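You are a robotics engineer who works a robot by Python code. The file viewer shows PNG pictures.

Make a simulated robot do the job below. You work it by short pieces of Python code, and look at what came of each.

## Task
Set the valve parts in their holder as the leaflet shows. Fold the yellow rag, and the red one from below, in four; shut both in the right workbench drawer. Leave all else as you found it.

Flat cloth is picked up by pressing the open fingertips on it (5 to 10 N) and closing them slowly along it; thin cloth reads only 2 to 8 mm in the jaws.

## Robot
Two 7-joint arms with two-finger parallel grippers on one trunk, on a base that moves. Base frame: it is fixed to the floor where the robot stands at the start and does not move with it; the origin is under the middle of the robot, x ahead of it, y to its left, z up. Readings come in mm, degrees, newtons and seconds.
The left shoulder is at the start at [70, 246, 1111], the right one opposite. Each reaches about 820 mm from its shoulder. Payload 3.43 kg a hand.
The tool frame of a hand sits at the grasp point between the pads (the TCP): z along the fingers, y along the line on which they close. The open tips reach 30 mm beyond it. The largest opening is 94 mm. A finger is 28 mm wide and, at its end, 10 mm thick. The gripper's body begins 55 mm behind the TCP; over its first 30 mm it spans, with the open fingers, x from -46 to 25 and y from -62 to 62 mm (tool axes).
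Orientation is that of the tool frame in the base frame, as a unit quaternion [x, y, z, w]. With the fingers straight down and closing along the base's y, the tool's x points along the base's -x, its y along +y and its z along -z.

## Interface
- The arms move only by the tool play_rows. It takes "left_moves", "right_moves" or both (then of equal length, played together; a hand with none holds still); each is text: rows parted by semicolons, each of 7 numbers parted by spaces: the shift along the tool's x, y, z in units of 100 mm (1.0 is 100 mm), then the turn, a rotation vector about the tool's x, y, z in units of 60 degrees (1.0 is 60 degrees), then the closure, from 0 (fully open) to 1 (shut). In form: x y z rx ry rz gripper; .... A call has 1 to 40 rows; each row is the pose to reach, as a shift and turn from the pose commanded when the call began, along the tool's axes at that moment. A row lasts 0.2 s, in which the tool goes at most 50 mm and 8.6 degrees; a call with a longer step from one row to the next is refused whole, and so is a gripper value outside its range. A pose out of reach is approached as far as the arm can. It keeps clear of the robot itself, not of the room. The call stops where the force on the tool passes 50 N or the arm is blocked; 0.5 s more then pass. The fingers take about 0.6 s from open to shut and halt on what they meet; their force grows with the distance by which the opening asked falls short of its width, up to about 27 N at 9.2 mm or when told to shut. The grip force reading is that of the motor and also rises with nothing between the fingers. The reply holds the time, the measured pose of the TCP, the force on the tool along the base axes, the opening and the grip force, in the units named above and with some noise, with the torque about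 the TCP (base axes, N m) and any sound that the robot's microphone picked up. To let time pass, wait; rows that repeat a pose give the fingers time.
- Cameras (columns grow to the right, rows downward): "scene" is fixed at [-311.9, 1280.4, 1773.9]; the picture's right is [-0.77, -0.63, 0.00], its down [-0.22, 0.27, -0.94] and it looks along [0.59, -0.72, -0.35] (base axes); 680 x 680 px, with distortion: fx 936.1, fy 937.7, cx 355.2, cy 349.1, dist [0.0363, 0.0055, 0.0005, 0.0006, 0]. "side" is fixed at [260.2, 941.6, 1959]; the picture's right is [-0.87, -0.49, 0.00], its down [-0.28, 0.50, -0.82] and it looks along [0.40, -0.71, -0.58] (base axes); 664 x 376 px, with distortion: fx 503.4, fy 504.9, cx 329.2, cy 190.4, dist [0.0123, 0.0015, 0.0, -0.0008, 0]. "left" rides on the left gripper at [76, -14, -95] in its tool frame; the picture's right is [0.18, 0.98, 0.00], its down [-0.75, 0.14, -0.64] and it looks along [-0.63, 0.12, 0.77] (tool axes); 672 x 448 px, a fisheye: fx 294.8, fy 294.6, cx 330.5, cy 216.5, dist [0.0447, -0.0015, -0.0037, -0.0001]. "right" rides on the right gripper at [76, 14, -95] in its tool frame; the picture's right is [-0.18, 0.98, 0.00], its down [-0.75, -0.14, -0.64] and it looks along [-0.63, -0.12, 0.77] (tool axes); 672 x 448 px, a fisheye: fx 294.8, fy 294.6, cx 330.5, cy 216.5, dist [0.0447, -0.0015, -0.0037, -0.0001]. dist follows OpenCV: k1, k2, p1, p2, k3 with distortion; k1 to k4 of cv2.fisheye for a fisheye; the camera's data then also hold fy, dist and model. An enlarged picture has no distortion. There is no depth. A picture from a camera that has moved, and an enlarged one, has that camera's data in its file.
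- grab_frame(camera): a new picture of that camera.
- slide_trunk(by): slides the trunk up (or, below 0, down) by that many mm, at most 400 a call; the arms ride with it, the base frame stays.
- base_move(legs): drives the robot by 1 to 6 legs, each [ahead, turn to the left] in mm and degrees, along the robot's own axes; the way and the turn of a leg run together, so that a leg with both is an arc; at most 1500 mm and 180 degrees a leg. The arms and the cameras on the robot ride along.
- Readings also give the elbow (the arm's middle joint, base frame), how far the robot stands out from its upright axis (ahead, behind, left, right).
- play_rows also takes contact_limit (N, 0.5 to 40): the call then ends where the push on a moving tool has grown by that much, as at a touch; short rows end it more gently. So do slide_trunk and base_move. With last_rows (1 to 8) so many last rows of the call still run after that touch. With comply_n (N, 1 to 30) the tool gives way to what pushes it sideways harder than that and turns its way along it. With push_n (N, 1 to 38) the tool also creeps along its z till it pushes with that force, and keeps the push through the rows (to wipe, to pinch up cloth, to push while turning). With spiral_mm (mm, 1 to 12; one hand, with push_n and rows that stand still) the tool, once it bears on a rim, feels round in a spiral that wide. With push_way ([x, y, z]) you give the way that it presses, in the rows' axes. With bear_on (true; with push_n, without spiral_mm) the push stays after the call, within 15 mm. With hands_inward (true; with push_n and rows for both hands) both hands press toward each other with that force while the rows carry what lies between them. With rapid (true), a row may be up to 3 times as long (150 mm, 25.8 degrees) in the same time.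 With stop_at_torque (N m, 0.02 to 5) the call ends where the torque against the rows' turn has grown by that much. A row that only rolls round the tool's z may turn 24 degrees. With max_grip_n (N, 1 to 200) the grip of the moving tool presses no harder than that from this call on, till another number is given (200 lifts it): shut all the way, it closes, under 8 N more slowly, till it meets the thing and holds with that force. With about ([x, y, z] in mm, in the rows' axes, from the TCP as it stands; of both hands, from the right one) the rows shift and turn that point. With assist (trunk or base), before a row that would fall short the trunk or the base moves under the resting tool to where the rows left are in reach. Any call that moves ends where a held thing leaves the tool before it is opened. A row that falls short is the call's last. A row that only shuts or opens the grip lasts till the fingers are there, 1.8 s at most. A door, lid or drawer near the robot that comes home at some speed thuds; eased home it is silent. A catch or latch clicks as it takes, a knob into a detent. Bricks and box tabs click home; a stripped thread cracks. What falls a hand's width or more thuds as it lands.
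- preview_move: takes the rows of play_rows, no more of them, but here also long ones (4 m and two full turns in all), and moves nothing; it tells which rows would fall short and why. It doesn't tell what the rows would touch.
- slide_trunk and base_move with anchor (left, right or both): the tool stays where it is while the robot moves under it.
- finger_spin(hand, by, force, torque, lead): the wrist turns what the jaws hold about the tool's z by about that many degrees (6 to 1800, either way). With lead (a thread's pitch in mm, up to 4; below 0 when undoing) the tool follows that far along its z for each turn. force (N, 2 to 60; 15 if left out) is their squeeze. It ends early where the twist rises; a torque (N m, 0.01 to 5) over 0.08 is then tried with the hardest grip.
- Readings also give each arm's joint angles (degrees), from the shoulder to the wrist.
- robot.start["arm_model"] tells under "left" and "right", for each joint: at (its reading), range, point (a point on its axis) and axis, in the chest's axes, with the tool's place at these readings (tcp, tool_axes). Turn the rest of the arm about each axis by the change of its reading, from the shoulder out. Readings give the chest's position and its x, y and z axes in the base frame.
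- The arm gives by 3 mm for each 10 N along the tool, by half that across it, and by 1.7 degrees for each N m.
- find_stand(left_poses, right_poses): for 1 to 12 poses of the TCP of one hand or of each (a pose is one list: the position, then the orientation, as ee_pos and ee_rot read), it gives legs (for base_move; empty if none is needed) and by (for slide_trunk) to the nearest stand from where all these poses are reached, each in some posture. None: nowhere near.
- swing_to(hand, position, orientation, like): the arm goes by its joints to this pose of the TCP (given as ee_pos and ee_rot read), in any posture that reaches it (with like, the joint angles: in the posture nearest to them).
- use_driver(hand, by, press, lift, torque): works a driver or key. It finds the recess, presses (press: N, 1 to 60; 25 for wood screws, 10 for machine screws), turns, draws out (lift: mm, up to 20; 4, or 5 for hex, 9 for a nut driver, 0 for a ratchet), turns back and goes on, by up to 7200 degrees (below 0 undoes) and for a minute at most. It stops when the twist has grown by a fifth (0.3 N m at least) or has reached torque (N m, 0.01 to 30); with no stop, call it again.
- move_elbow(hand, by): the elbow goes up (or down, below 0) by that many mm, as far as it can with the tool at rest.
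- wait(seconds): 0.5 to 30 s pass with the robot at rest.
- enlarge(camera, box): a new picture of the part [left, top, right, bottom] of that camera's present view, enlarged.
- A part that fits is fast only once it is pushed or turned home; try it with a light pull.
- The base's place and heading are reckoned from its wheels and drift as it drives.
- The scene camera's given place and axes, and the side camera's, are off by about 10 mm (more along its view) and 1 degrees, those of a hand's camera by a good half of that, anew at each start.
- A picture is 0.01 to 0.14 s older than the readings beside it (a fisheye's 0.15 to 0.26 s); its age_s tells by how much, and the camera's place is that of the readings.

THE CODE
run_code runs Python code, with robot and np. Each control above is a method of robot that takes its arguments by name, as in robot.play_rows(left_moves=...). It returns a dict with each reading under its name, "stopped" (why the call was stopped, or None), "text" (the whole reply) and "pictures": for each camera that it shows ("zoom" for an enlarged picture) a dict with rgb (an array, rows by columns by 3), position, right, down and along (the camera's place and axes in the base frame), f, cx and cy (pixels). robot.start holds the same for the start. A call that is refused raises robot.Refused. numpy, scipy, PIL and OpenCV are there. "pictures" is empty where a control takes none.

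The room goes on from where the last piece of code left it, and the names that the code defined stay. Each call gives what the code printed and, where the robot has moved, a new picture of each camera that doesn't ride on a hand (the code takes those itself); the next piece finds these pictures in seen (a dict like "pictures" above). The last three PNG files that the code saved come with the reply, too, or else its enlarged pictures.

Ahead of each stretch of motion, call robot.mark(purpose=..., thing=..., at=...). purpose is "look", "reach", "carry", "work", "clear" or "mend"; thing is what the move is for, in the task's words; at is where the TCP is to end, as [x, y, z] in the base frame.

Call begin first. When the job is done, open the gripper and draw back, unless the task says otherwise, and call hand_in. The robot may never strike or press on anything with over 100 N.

Request:
begin()

```text
The code runs in /workdir/runs/start0.
t: 0.0
left_ee_pos: [421.3, -49.0, 881.3]
left_ee_rot: [0.0, 1.0, 0.0, 0.0]
left_wrist_force: [0.0, 0.0, 0.0]
left_moment: [0.0, 0.0, 0.0]
left_width: 94.0
left_grip_force: 0.1
left_joint angles: [110.2, 6.5, 64.2, 96.7, 87.1, 77.7, -120.5]
left_elbow: [347.0, 252.0, 1200.0]
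right_ee_pos: [285.9, -397.5, 851.4]
right_ee_rot: [0.003, 1.0, -0.001, 0.001]
right_wrist_force: [0.0, 0.0, 0.0]
right_moment: [0.0, 0.0, 0.0]
right_width: 94.0
right_grip_force: 0.1
right_joint angles: [136.6, -15.9, -40.0, 140.0, -114.9, 43.8, 72.2]
right_elbow: [281.0, -185.0, 1302.0]
trunk travel left (down, up): [-691.0, 149.0]
robot x, y, heading: [-2.6, 4.6, -0.1]
stands out: [480.0, 270.0, 320.0, 460.0]
chest position: [0.1, -0.1, 1111.2]
chest axes: [[1.0, 0.0, -0.0001], [0.0, 1.0, 0.0001], [0.0001, -0.0001, 1.0]]
at 0 s; pictures: scene, side
```

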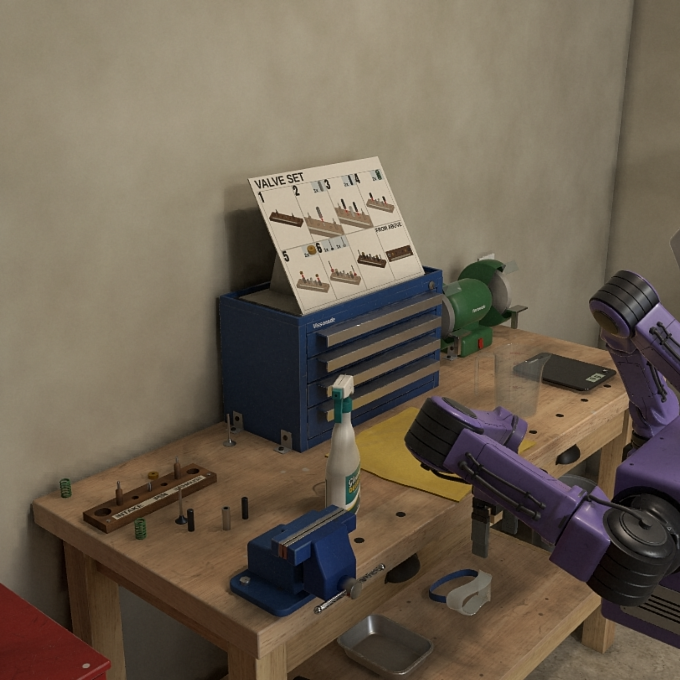

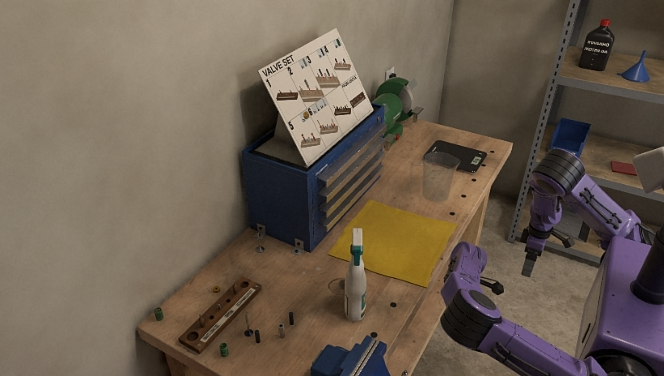

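```python
import numpy as np, cv2
from PIL import Image
print(robot.start.keys())
print(robot.start['arm_model'])
r=robot.enlarge(camera='scene', box=[240,145,440,325])
z=r['pictures']['zoom']; print({k:v for k,v in z.items() if k!='rgb'}, z['rgb'].shape)
Image.fromarray(z['rgb']).save('leaf.png')
r=robot.enlarge(camera='scene', box=[40,400,300,580])
Image.fromarray(r['pictures']['zoom']['rgb']).save('parts.png')
```

```text
dict_keys(['stopped', 'text', 't', 'left_ee_pos', 'left_ee_rot', 'left_wrist_force', 'left_moment', 'left_width', 'left_grip_force', 'left_joint angles', 'left_elbow', 'right_ee_pos', 'right_ee_rot', 'right_wrist_force', 'right_moment', 'right_width', 'right_grip_force', 'right_joint angles', 'right_elbow', 'trunk travel left (down, up)', 'robot x, y, heading', 'stands out', 'chest position', 'chest axes', 'pictures', 'arm_model'])
{'left': {'at': [110.24, 6.5, 64.23, 96.66, 87.08, 77.69, -120.49], 'range': [[-66.0, 170.0], [-23.0, 147.0], [-147.0, 147.0], [2.0, 144.0], [-164.0, 164.0], [-164.0, 164.0], [-172.0, 172.0]], 'point': [[69.9, 177.2, 0.1], [69.9, 246.4, 0.1], [150.8, 256.2, 29.9], [347.1, 252.6, 88.5], [389.9, 156.3, 53.5], [420.9, -48.8, -39.7], [421.0, -48.8, -94.7]], 'axis': [[0.0, -1.0, 0.0001], [-0.346, 0.0001, 0.9382], [-0.9322, -0.1132, -0.3438], [0.2655, 0.4318, -0.862], [-0.1362, 0.9019, 0.4099], [0.7456, 0.4395, 0.5009], [-0.001, 0.0, 1.0]], 'slides': [False, False, False, False, False, False, False], 'tcp': [421.1, -48.8, -229.7], 'tool_axes': [[-1.0, -0.0002, -0.001], [-0.0002, 1.0, 0.0], [0.001, 0.0, -1.0]]}, 'right': {'at': [136.63, -15.94, -40.02, 140.05, -114.87, 43.76, 72.17], 'range': [[-66.0, 170.0], [-23.0, 147.0], [-147.0, 147.0], [2.0, 144.0], [-164.0, 164.0], [-164.0, 164.0], [-172.0, 172.0]], 'point': [[69.9, -177.0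, 0.1], [69.9, -246.2, 0.1], [127.2, -222.3, 60.8], [281.1, -185.0, 190.7], [301.5, -258.8, 110.3], [285.5, -397.0, -69.6], [285.5, -397.1, -124.6]], 'axis': [[0.0, -1.0, 0.0001], [0.727, -0.0001, -0.6866], [0.6602, 0.2748, 0.699], [0.323, 0.7363, -0.5945], [-0.0707, -0.6077, -0.791], [0.8237, -0.2696, -0.4988], [0.0012, -0.0013, -1.0]], 'slides': [False, False, False, False, False, False, False], 'tcp': [285.7, -397.3, -259.6], 'tool_axes': [[-1.0, 0.0045, -0.0012], [0.0045, 1.0, -0.0013], [0.0012, -0.0013, -1.0]]}}
{'position': array([-311.9, 1280.4, 1773.9]), 'right': array([-0.7726, -0.6349,  0.    ]), 'down': array([-0.2227,  0.271 , -0.9365]), 'along': array([ 0.5946, -0.7235, -0.3507]), 'f': 3184.3, 'cx': 391.6, 'cy': 727.0, 'age_s': 0.051} (680, 680, 3)
at 0 s; pictures: leaf.png, parts.png
```

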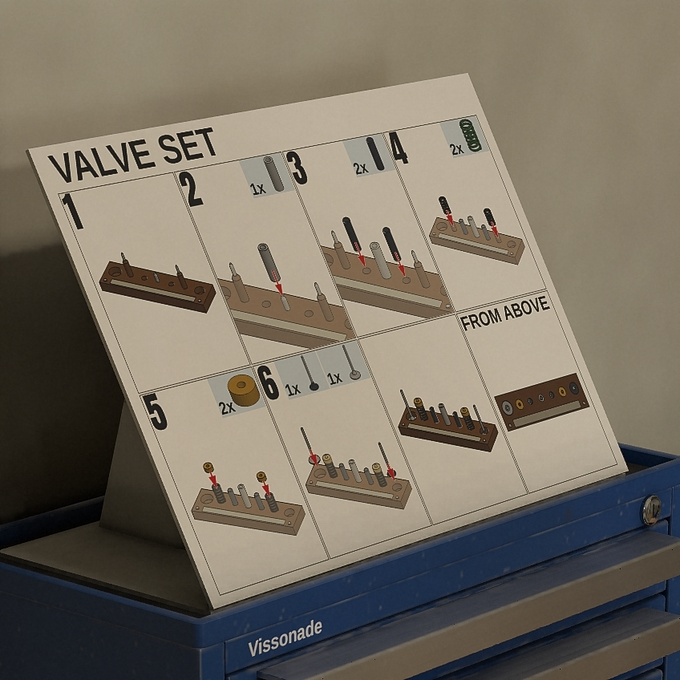

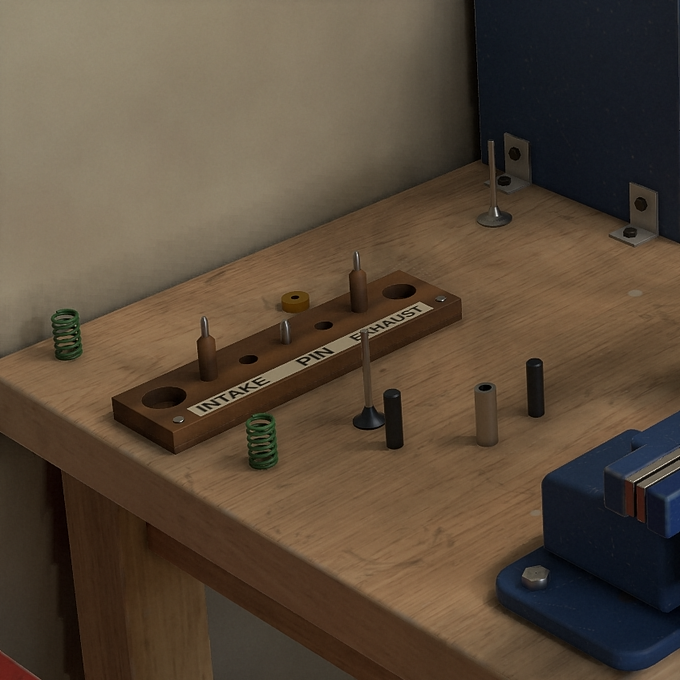

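```python
def zoom(cam, box, name=None):
    r=robot.enlarge(camera=cam, box=list(box)); z=r['pictures']['zoom']
    if name: Image.fromarray(z['rgb']).save(name)
    return z
zoom('scene',[250,175,350,275],'a.png')
zoom('scene',[325,160,425,260],'b.png')
zoom('scene',[275,220,375,320],'c.png')
```

```text
at 0 s; pictures: a.png, b.png, c.png
```

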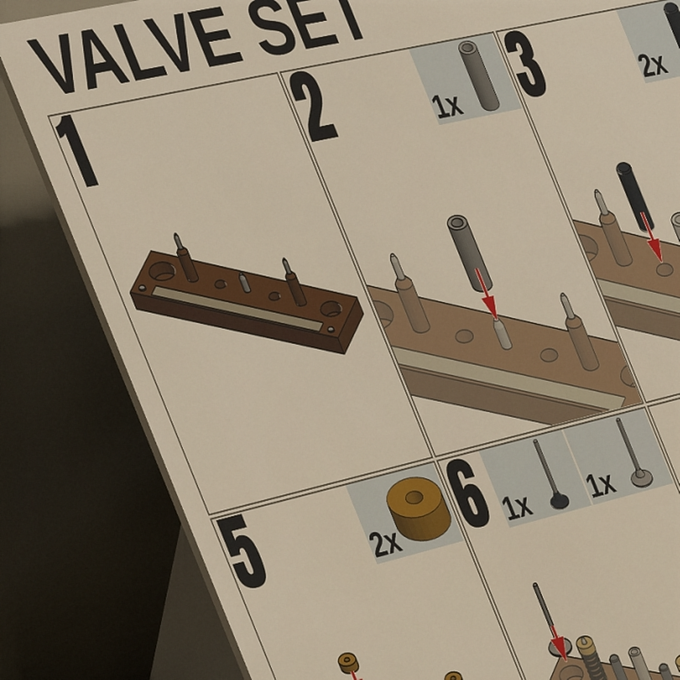

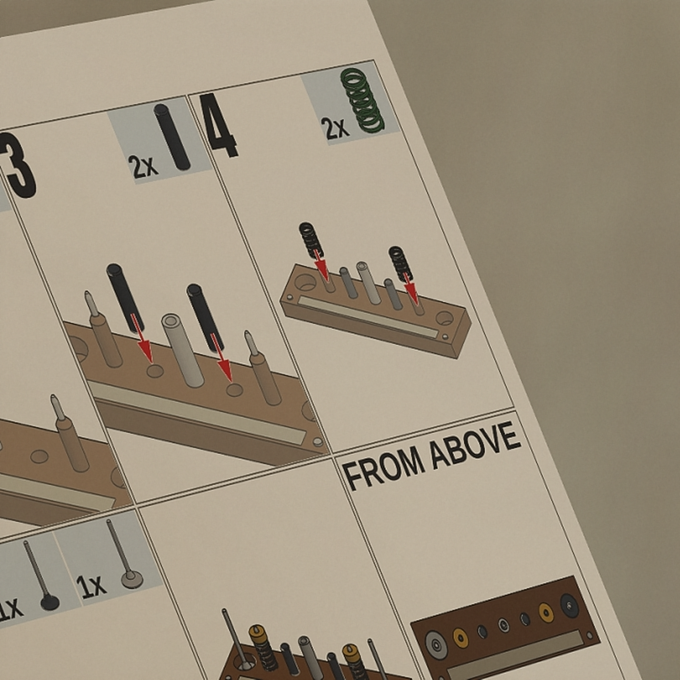

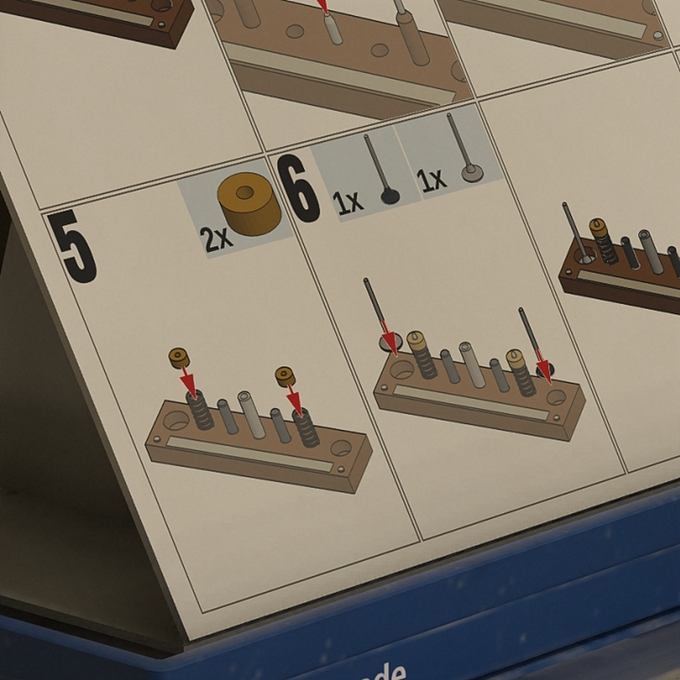

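```python
zoom('scene',[345,215,425,295],'a.png')
for h in ['left','right']:
    r=robot.grab_frame(camera=h); p=r['pictures'][h]
    Image.fromarray(p['rgb']).save(h+'.png'); print({k:v for k,v in p.items() if k!='rgb'})
```

```text
{'position': array([343.9, -64.3, 975.7]), 'right': array([-0.1833,  0.9831,  0.0014]), 'down': array([0.7532, 0.1395, 0.6428]), 'along': array([ 0.6318,  0.1189, -0.766 ]), 'f': 294.8, 'cx': 330.5, 'cy': 216.5, 'fy': 294.6, 'dist': array([ 0.0447, -0.0015, -0.0037, -0.0001]), 'model': 'fisheye', 'age_s': 0.166}
{'position': array([ 208.7, -382.9,  946.4]), 'right': array([1.895e-01, 9.819e-01, 5.000e-04]), 'down': array([ 0.7523, -0.1455,  0.6427]), 'along': array([ 0.631 , -0.1215, -0.7662]), 'f': 294.8, 'cx': 330.5, 'cy': 216.5, 'fy': 294.6, 'dist': array([ 0.0447, -0.0015, -0.0037, -0.0001]), 'model': 'fisheye', 'age_s': 0.204}
at 0 s; pictures: a.png, left.png, right.png
```

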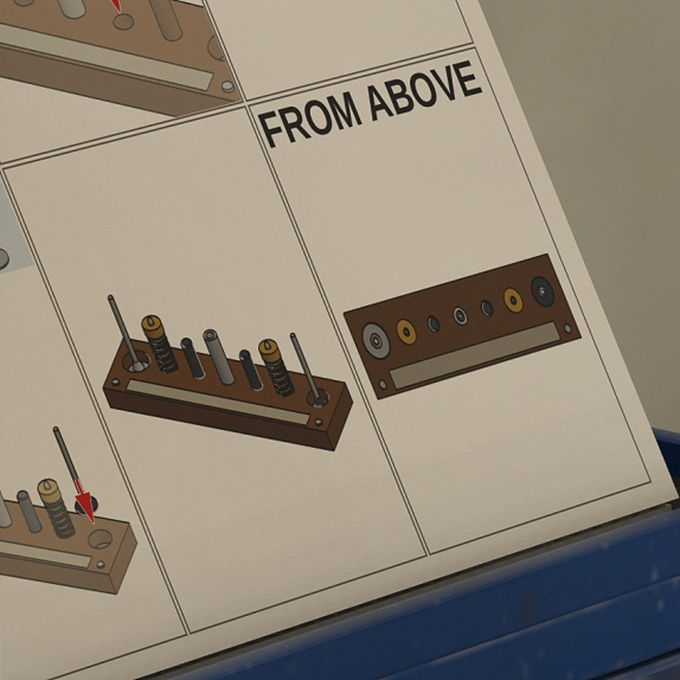

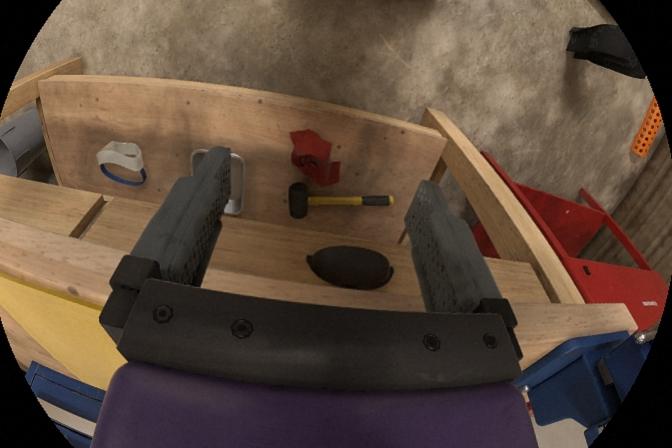

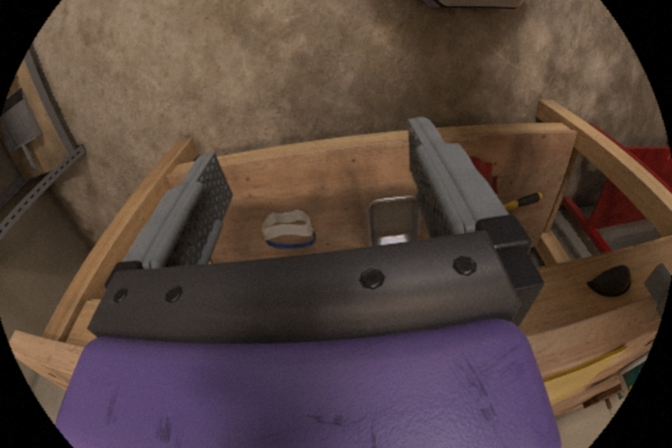

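```python
zoom('side',[130,210,330,376],'a.png')
zoom('side',[300,100,540,340],'b.png')
zoom('scene',[320,400,640,680],'c.png')
```

```text
at 0 s; pictures: a.png, b.png, c.png
```

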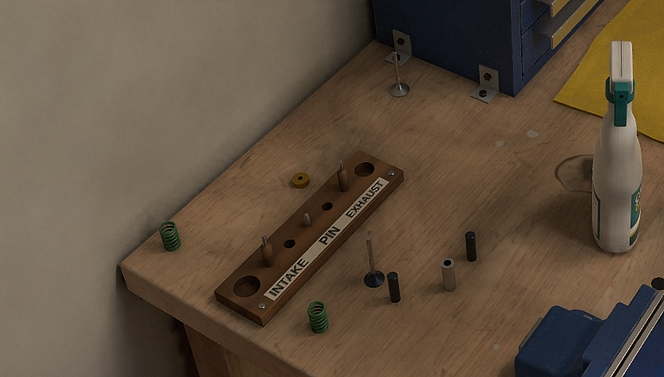

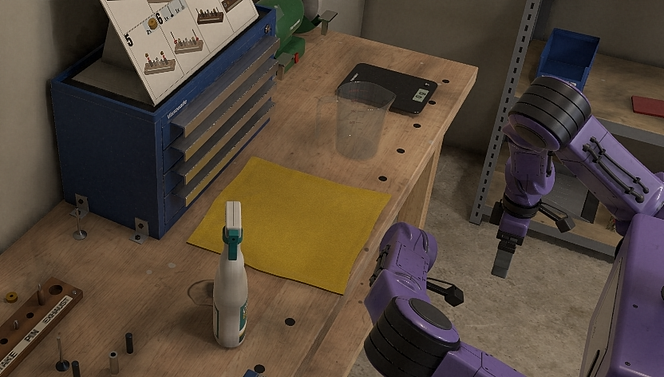

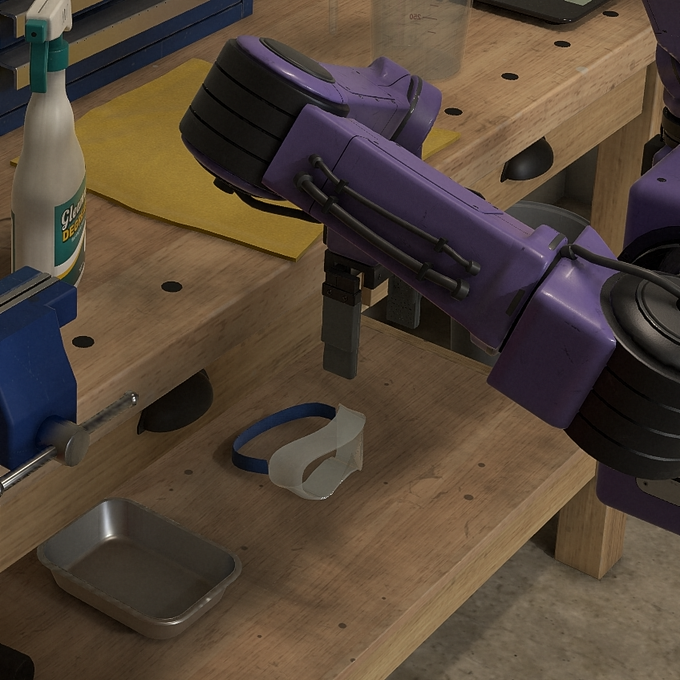

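```python
z=zoom('left',[250,100,410,240],'a.png'); print({k:v for k,v in z.items() if k!='rgb'})
zoom('left',[0,50,260,310],'b.png')
zoom('right',[0,60,340,400],'c.png')
```

```text
{'position': array([343.9, -64.3, 975.7]), 'right': array([-0.1833,  0.9831,  0.0014]), 'down': array([0.7532, 0.1395, 0.6428]), 'along': array([ 0.6318,  0.1189, -0.766 ]), 'f': 1155.2, 'cx': 337.9, 'cy': 533.5, 'age_s': 0.166}
at 0 s; pictures: a.png, b.png, c.png
```

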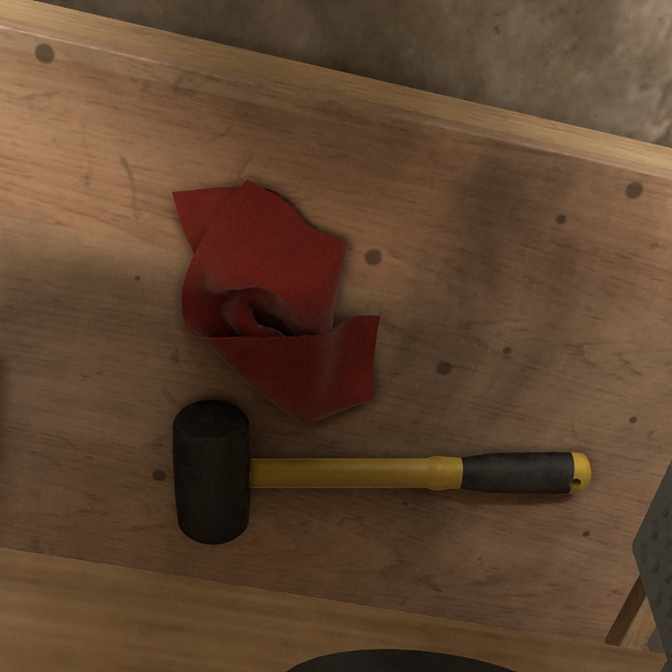

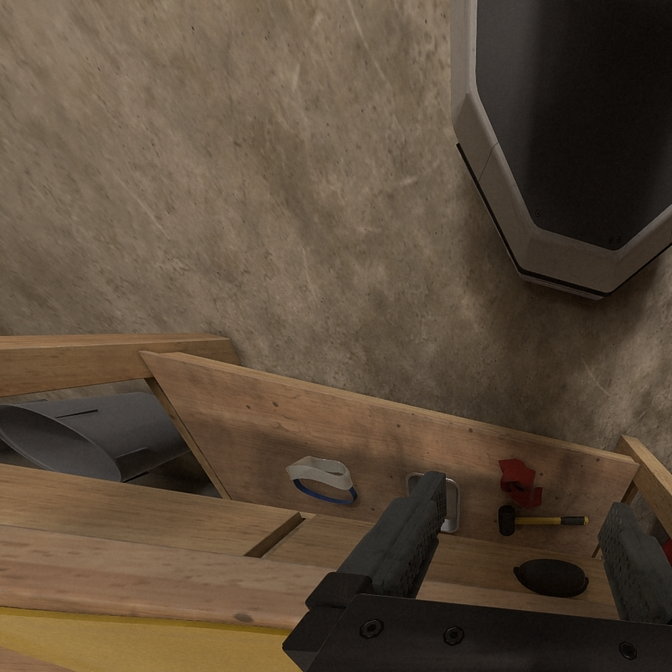

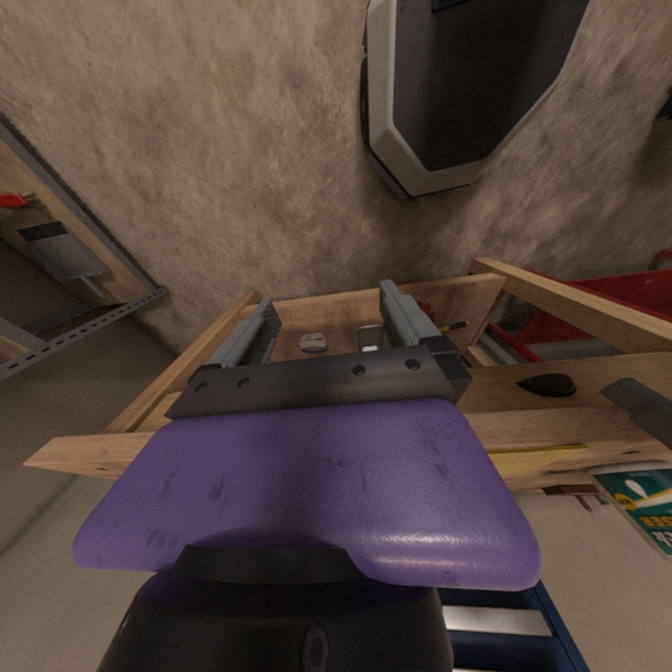

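```python
from scipy.spatial.transform import Rotation as Rot
from scipy.optimize import least_squares
def camR(p): 
    M=np.array([p['right'],p['down'],p['along']],float)
    U,S,Vt=np.linalg.svd(M); return U@Vt
def ray(p,u,v):
    f=p['f']; fy=p.get('fy',f)
    K=np.array([[f,0,p['cx']],[0,fy,p['cy']],[0,0,1.]])
    pt=np.array([[[u,v]]],float)
    if p.get('model')=='fisheye':
        xd=(u-p['cx'])/f; yd=(v-p['cy'])/fy; td=np.hypot(xd,yd); k=p['dist']; th=td
        for _ in range(20):
            g=th*(1+k[0]*th**2+k[1]*th**4+k[2]*th**6+k[3]*th**8)-td
            th-=g/(1+3*k[0]*th**2+5*k[1]*th**4+7*k[2]*th**6+9*k[3]*th**8)
        s=np.sin(th)/max(td,1e-9); d=np.array([xd*s,yd*s,np.cos(th)])
    elif 'dist' in p and p['dist'] is not None:
        n=cv2.undistortPoints(pt,K,np.array(p['dist'],float))[0,0]; d=np.array([n[0],n[1],1])
    else: d=np.array([(u-p['cx'])/f,(v-p['cy'])/fy,1])
    d=camR(p).T@d; return np.array(p['position'],float), d/np.linalg.norm(d)
def proj(p,X):
    X=np.atleast_2d(np.array(X,float)); c=(X-np.array(p['position']))@camR(p).T
    f=p['f']; fy=p.get('fy',f)
    if p.get('model')=='fisheye':
        r=np.hypot(c[:,0],c[:,1]); th=np.arctan2(r,c[:,2]); k=p['dist']
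        td=th*(1+k[0]*th**2+k[1]*th**4+k[2]*th**6+k[3]*th**8); s=td/np.maximum(r,1e-9)
        x=c[:,0]*s; y=c[:,1]*s
    else:
        x=c[:,0]/c[:,2]; y=c[:,1]/c[:,2]
        if 'dist' in p and p['dist'] is not None:
            k1,k2,p1,p2,k3=p['dist']; r2=x*x+y*y; s=1+k1*r2+k2*r2**2+k3*r2**3
            x,y=x*s+2*p1*x*y+p2*(r2+2*x*x), y*s+p1*(r2+2*y*y)+2*p2*x*y
    o=np.stack([f*x+p['cx'],fy*y+p['cy']],1)
    return o[0] if len(o)==1 else o
def onz(p,u,v,z):
    o,d=ray(p,u,v); return o+d*(z-o[2])/d[2]
def onplane(p,u,v,axis,val):
    o,d=ray(p,u,v); return o+d*(val-o[axis])/d[axis]
def tri(*obs):
    A=np.zeros((3,3)); b=np.zeros(3); rs=[ray(*o) for o in obs]
    for o,d in rs:
        M=np.eye(3)-np.outer(d,d); A+=M; b+=M@o
    X=np.linalg.solve(A,b)
    return X,[float(np.linalg.norm(np.cross(X-o,d))) for o,d in rs]
np.set_printoptions(precision=1,suppress=True,linewidth=160)
S0=robot.start['pictures']['scene']; D0=robot.start['pictures']['side']
print({k:v for k,v in S0.items() if k!='rgb'})
zs=zoom('scene',[40,400,300,580]); zd=zoom('side',[130,210,330,376])
pairs={'spring1 top':((66,314),(168,227)),'spring2 top':((260,419),(317,307)),'ret':((295,297),(300,177)),'pinL tip':((205,317),(264,237)),'pinR tip':((357,251),(340,161)),
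'mid tip':((285,319),(306,213)),'holeL':((163,397),(247,286)),'holeR':((399,291),(364,169)),'tube top':((485,387),(448,263)),'rodA top':((392,393),(392,275)),'rodB top':((534,362),(470,235)),
'valveD top':((365,330),(368,239)),'valveS top':((491,141),(395,52)),'valveS base':((494,218),(399,90)),'screwL':((179,419),(262,305)),'screwR':((442,298),(391,173))}
for k,(a,b) in pairs.items():
    X,e=tri((zs,*a),(zd,*b)); print(k,X,np.round(e,1))
for k,a,b in [('bench FR',None,None)]: pass
```

```text
{'position': array([-311.9, 1280.4, 1773.9]), 'right': array([-0.8, -0.6,  0. ]), 'down': array([-0.2,  0.3, -0.9]), 'along': array([ 0.6, -0.7, -0.4]), 'f': 936.1, 'cx': 355.2, 'cy': 349.1, 'fy': 937.7, 'dist': array([0., 0., 0., 0., 0.]), 'model': 'radial', 'age_s': 0.051}
spring1 top [1123.7  379.4  908.7] [20.8 20.8]
spring2 top [894.4 384.6 910.9] [20.2 20.2]
ret [1056.4  224.3  883.9] [21.2 21.2]
pinL tip [988.3 355.7 943.7] [19.6 19.6]
pinR tip [986.  219.8 944.1] [19.6 19.6]
mid tip [991.3 285.  912.3] [20.3 20.3]
holeL [993.  391.9 894.1] [20.8 20.8]
holeR [984.5 182.7 896.8] [20.7 20.7]
tube top [795.5 271.3 922.7] [19.5 19.5]
rodA top [843.5 312.8 918.2] [19.5 19.5]
rodB top [796.1 224.4 921.7] [19.5 19.5]
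valveD top [878.3 304.9 951.1] [18.8 18.8]
valveS top [1039.4   32.   954.4] [21. 21.]
valveS base [1041.2   30.8  884.2] [21.5 21.5]
screwL [960.5 403.1 893.9] [20.4 20.4]
screwR [949.4 172.  898.2] [19.9 19.9]
at 0 s; pictures: 016_zoom.png, 017_zoom.png
```

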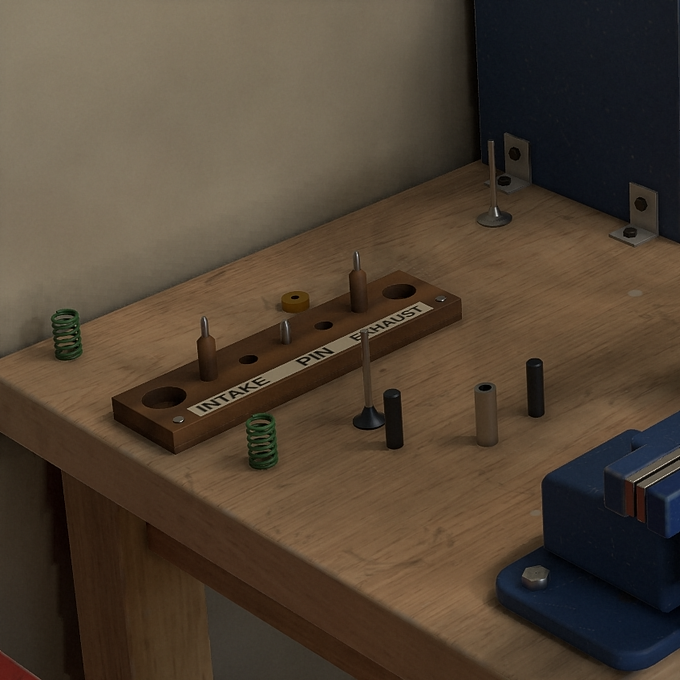

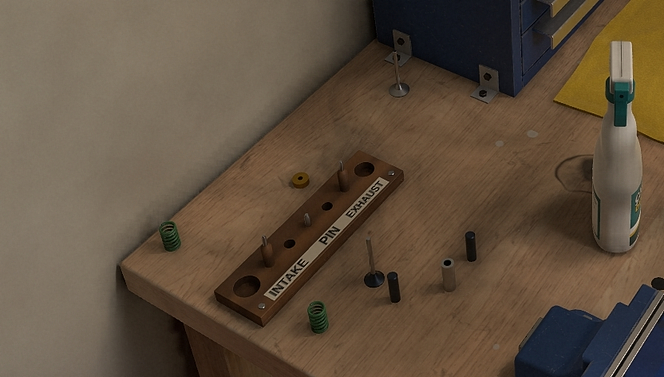

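```python
zoom('scene',[100,430,230,560],'a.png')
zoom('scene',[200,380,420,600],'b.png')
zoom('side',[230,230,450,376],'c.png')
```

```text
at 0 s; pictures: a.png, b.png, c.png
```

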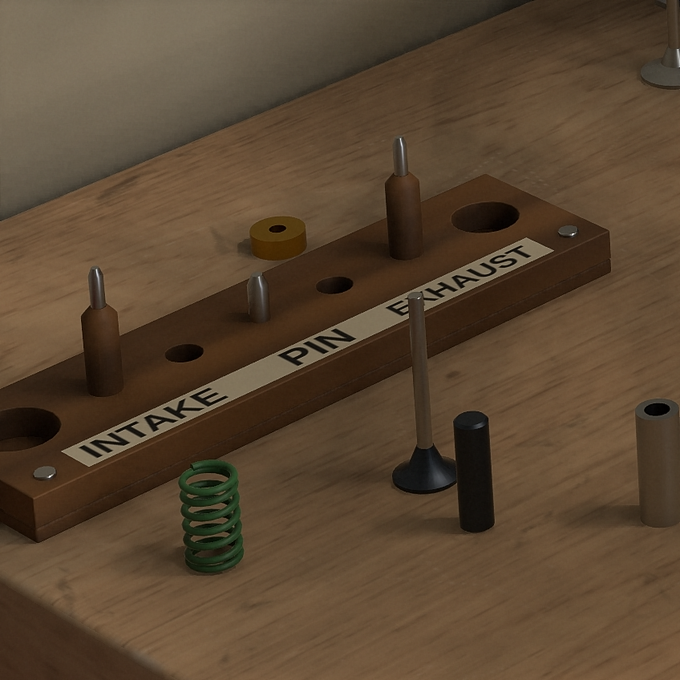

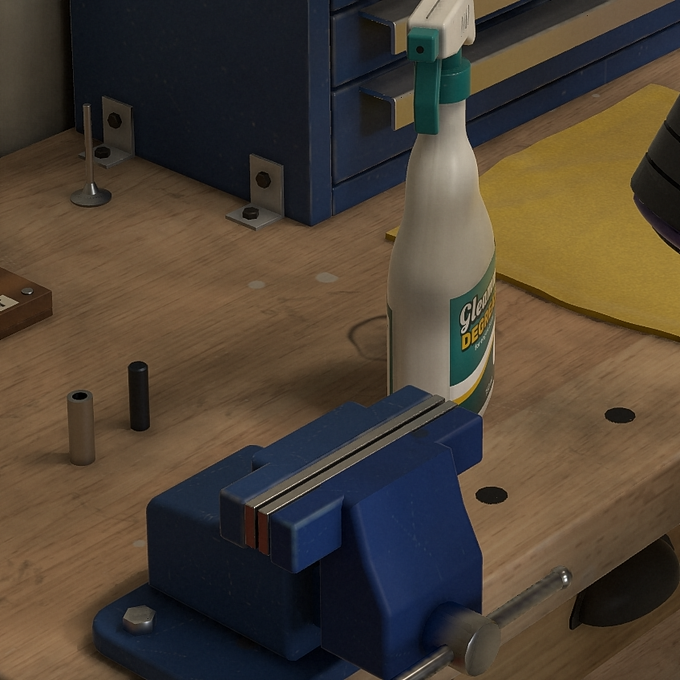

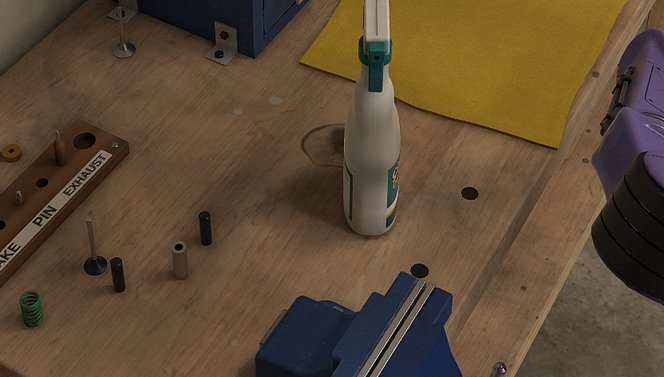

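```python
z=zoom('right',[540,340,660,440],'a.png'); print({k:v for k,v in z.items() if k!='rgb'})
z=zoom('left',[510,310,660,448],'b.png')
z=zoom('left',[0,260,130,448],'c.png')
```

```text
{'position': array([ 208.7, -382.9,  946.4]), 'right': array([0.2, 1. , 0. ]), 'down': array([ 0.8, -0.1,  0.6]), 'along': array([ 0.6, -0.1, -0.8]), 'f': 415.2, 'cx': -218.7, 'cy': -218.7, 'age_s': 0.204}
at 0 s; pictures: a.png, b.png, c.png
```

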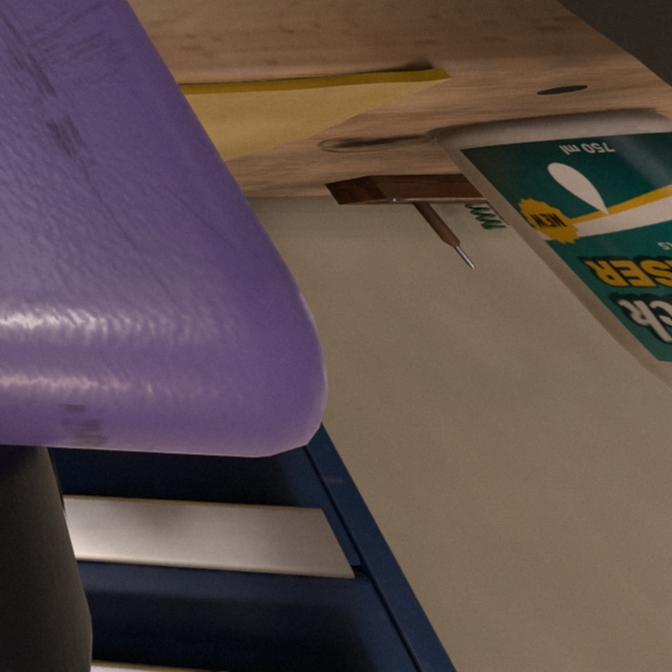

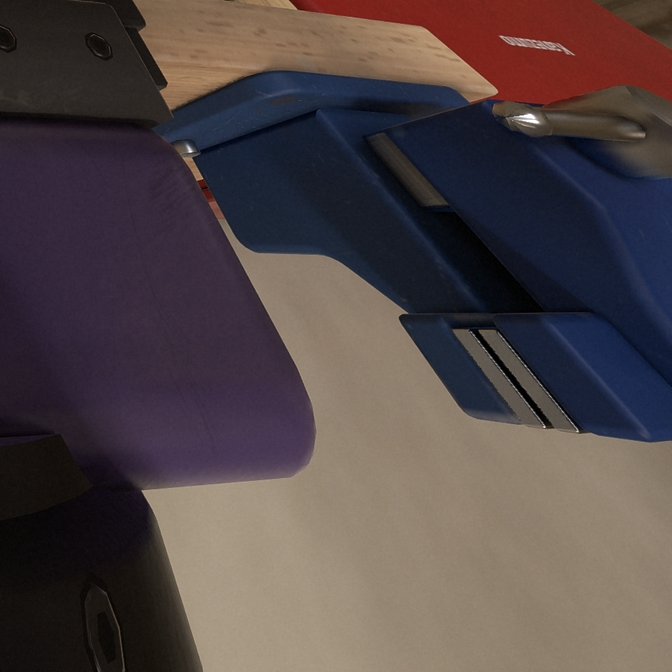

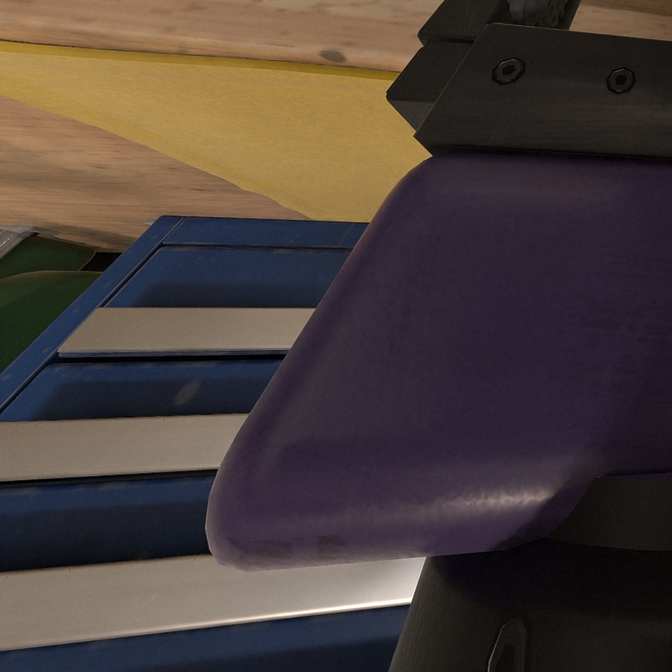

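```python
Z={}
Z['s1']=zoom('scene',[420,440,560,580],'a.png')
Z['d1']=zoom('side',[400,170,600,290],'b.png')
Z['s2']=zoom('scene',[440,290,660,510],'c.png')
```

```text
at 0 s; pictures: a.png, b.png, c.png
```

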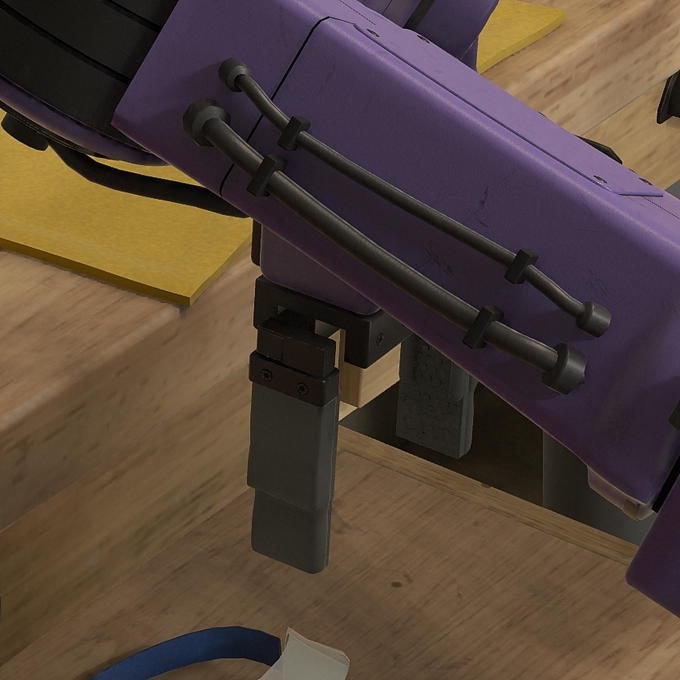

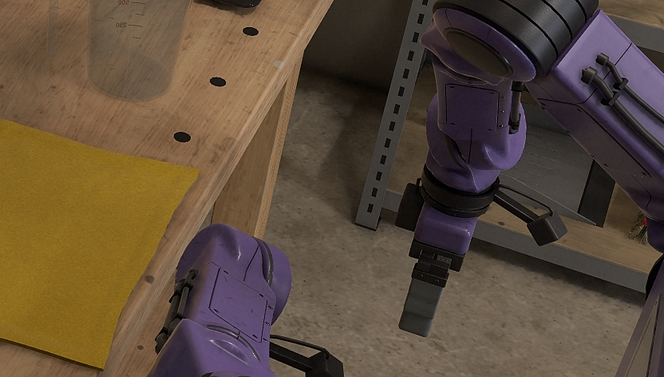

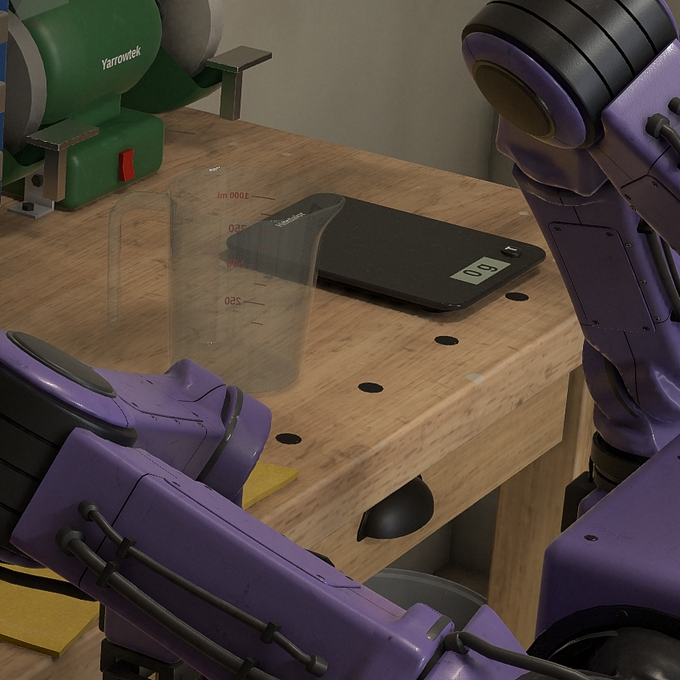

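```python
Z['s3']=zoom('scene',[200,460,420,680],'a.png')
Z['r1']=zoom('right',[0,270,120,390],'b.png')
Z['l1']=zoom('left',[0,40,170,210],'c.png')
```

```text
at 0 s; pictures: a.png, b.png, c.png
```

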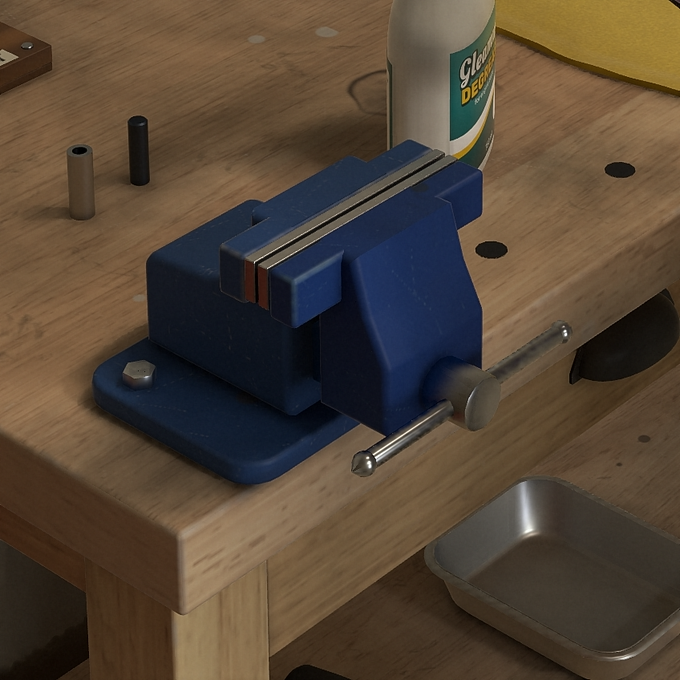

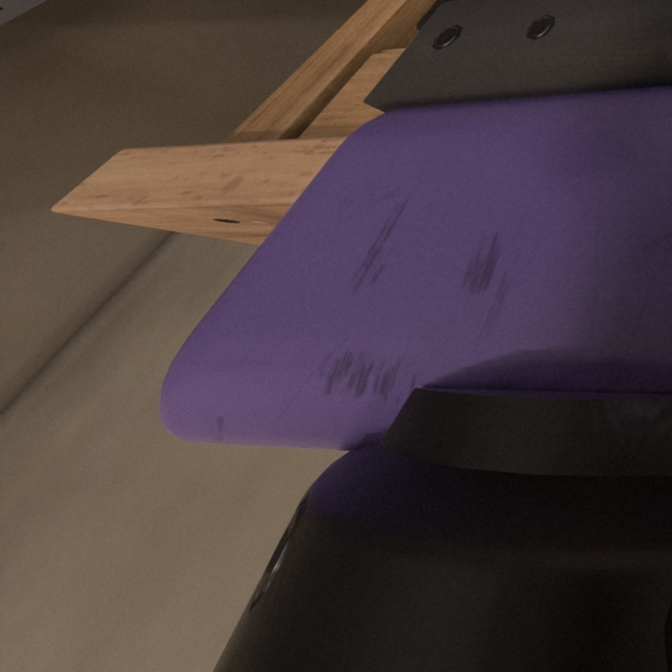

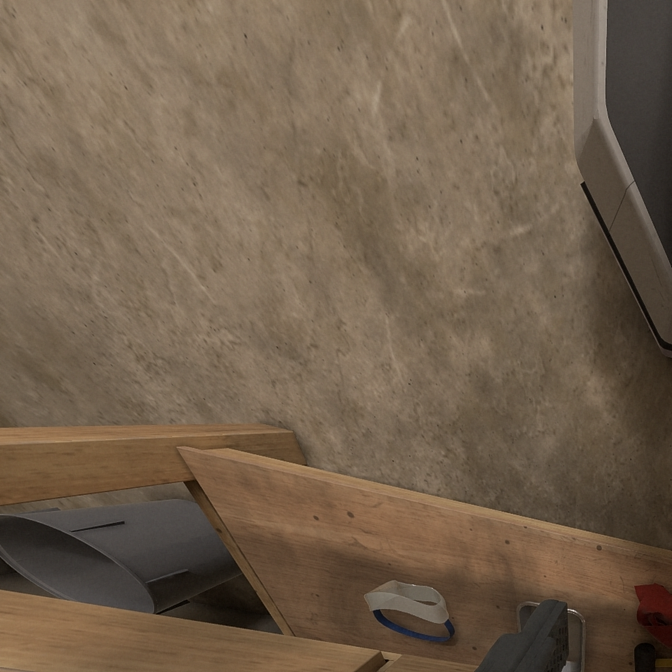

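```python
Z['zs']=zs; Z['zd']=zd
Z['r2']=zoom('right',[540,340,660,440]); Z['l2']=zoom('left',[510,310,660,448]); Z['d2']=zoom('side',[230,230,450,376]); Z['d3']=zoom('side',[300,100,540,340]); Z['s4']=zoom('scene',[320,400,640,680])
Z['S']=S0; Z['D']=D0
camof={'zs':0,'s1':0,'s2':0,'s3':0,'s4':0,'S':0,'zd':1,'d1':1,'d2':1,'d3':1,'D':1,'l1':2,'l2':2,'r1':3,'r2':3}
obs={k:[('zs',*a),('zd',*b)] for k,(a,b) in pairs.items()}
obs['pinR tip'].append(('r2',473,267))
obs.update({'yFL':[('s1',190,297),('d1',104,367),('r2',447,75)],'yFR':[('s1',565,12),('d1',199,168)],
'yBL':[('s4',11,162),('d3',187,241)],'yBR':[('s4',195,58),('d3',251,156)],
'dog3':[('s2',288,439),('d1',182,137)],'dog4':[('s2',370,387),('d1',217,82)],'dog5':[('s2',446,341),('d1',250,31)],
'dog1':[('s3',620,170),('d2',469,193),('r2',562,90)],'dog0':[('s3',491,249),('d2',419,270)],
'bFLt':[('s3',180,535),('l2',497,93)],'bFLb':[('s3',182,611),('l2',422,28)],'bFRt':[('r1',52,209),('d3',478,67)],
'leafTL':[('S',248,178),('D',258,70)],'leafTR':[('S',378,156),('D',336,28)],
'shelfFR':[('l1',177,447),('s4',598,447)],'goggle':[('l1',391,581),('s4',339,404)]})
obs.pop('shelfFR'); obs.pop('goggle')
fixed=[('s1',283,562,[421.3,8,851.3]),('s1',428,448,[421.3,-96,851.3]),('d1',414,332,[285.9,-340.5,821.4])]
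def corr(p,d):
    q=dict(p); R=Rot.from_rotvec(np.radians(d[3:])).as_matrix()
    q['position']=np.array(p['position'])+d[:3]
    for k in ('right','down','along'): q[k]=R@np.array(p[k])
    return q
names=list(obs); X0=np.array([tri(*[(Z[c],u,v) for c,u,v in obs[n]])[0] for n in names])
sig=np.array([[10,10,10,.7,.7,.7]]*2+[[4,4,4,.4,.4,.4]]*2)
def rerr(c,u,v,X,D):
    o,d=ray(corr(Z[c],D[camof[c]]),u,v); w=X-o; return np.cross(w/np.linalg.norm(w),d)/0.001
def res(x):
    D=x[:24].reshape(4,6); X=x[24:].reshape(-1,3); r=[(D/sig).ravel()]
    for i,n in enumerate(names):
        for c,u,v in obs[n]: r.append(rerr(c,u,v,X[i],D)/(2 if c in 'SD' or camof[c]>1 else 1))
    for c,u,v,P in fixed: r.append(rerr(c,u,v,np.array(P),D)/1.5)
    # bench top is level
    zz=[X[names.index(n)][2] for n in ('dog0','dog1','dog3','dog4','dog5','bFLt','bFRt')]; r.append((np.array(zz)-np.mean(zz))/1.5)
    return np.concatenate(r)
sol=least_squares(res,np.r_[np.zeros(24),X0.ravel()],loss='soft_l1')
DD=sol.x[:24].reshape(4,6); XX=sol.x[24:].reshape(-1,3)
print(np.round(DD,2).tolist(), sol.cost)
for i,n in enumerate(names): print(n,XX[i],[round(float(np.linalg.norm(rerr(c,u,v,XX[i],DD))),1) for c,u,v in obs[n]])
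for c,u,v,P in fixed: print(np.linalg.norm(rerr(c,u,v,np.array(P),DD)))
```

```text
[[6.38, -1.46, -0.77, -0.48, -0.03, -0.84], [5.57, 7.85, 2.67, 0.25, -0.53, -0.32], [-1.66, 0.62, -0.74, -0.05, 0.04, 0.17], [7.44, 0.19, 0.45, -0.25, -0.2, 0.51]] 6.732974215749105
spring1 top [1131.6  364.9  911.7] [0.0, 0.0]
spring2 top [901.6 372.  912.2] [0.4, 0.3]
ret [1066.5  206.2  882.7] [0.2, 0.2]
pinL tip [996.  341.9 945.3] [0.2, 0.2]
pinR tip [996.3 201.7 941.7] [0.5, 0.2, 0.6]
mid tip [1000.   269.3  912.2] [0.0, 0.0]
holeL [1000.6  378.5  896.1] [0.4, 0.3]
holeR [994.4 164.2 894.5] [0.1, 0.0]
tube top [802.7 257.3 921.4] [0.0, 0.0]
rodA top [850.8 299.4 918. ] [0.1, 0.1]
rodB top [803.6 209.2 919.6] [0.1, 0.0]
valveD top [885.9 291.1 951. ] [0.5, 0.4]
valveS top [1052.6    6.6  949.1] [0.3, 0.2]
valveS base [1053.9    6.1  878.8] [0.2, 0.1]
screwL [967.8 390.4 896. ] [0.2, 0.1]
screwR [958.9 153.9 895.8] [0.4, 0.3]
yFL [526.8 -92.2 880.4] [0.2, 0.2, 0.1]
yFR [ 537.9 -420.5  878.7] [0.1, 0.1]
yBL [852.8 -80.3 879.2] [0.6, 0.5]
yBR [ 864.1 -408.   876. ] [0.6, 0.5]
dog3 [ 571.7 -468.4  875.6] [0.2, 0.1]
dog4 [ 568.  -588.7  875.7] [0.1, 0.1]
dog5 [ 563.7 -709.8  875.5] [0.4, 0.3]
dog1 [589.3  13.9 876.1] [0.4, 0.3, 0.6]
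dog0 [594.  133.8 875.8] [0.4, 0.2]
bFLt [551.3 435.1 875.4] [0.4, 0.5]
bFLb [551.4 435.  828.8] [0.2, 0.2]
bFRt [  494.9 -1069.8   875.1] [0.8, 0.6]
leafTL [1073.9 -100.1 1437.6] [0.6, 0.4]
leafTR [1060.  -523.4 1435.1] [0.1, 0.0]
0.059914211611631046
0.6733970281793821
0.47958214905510466
at 0 s; pictures: 032_zoom.png, 033_zoom.png, 034_zoom.png
```

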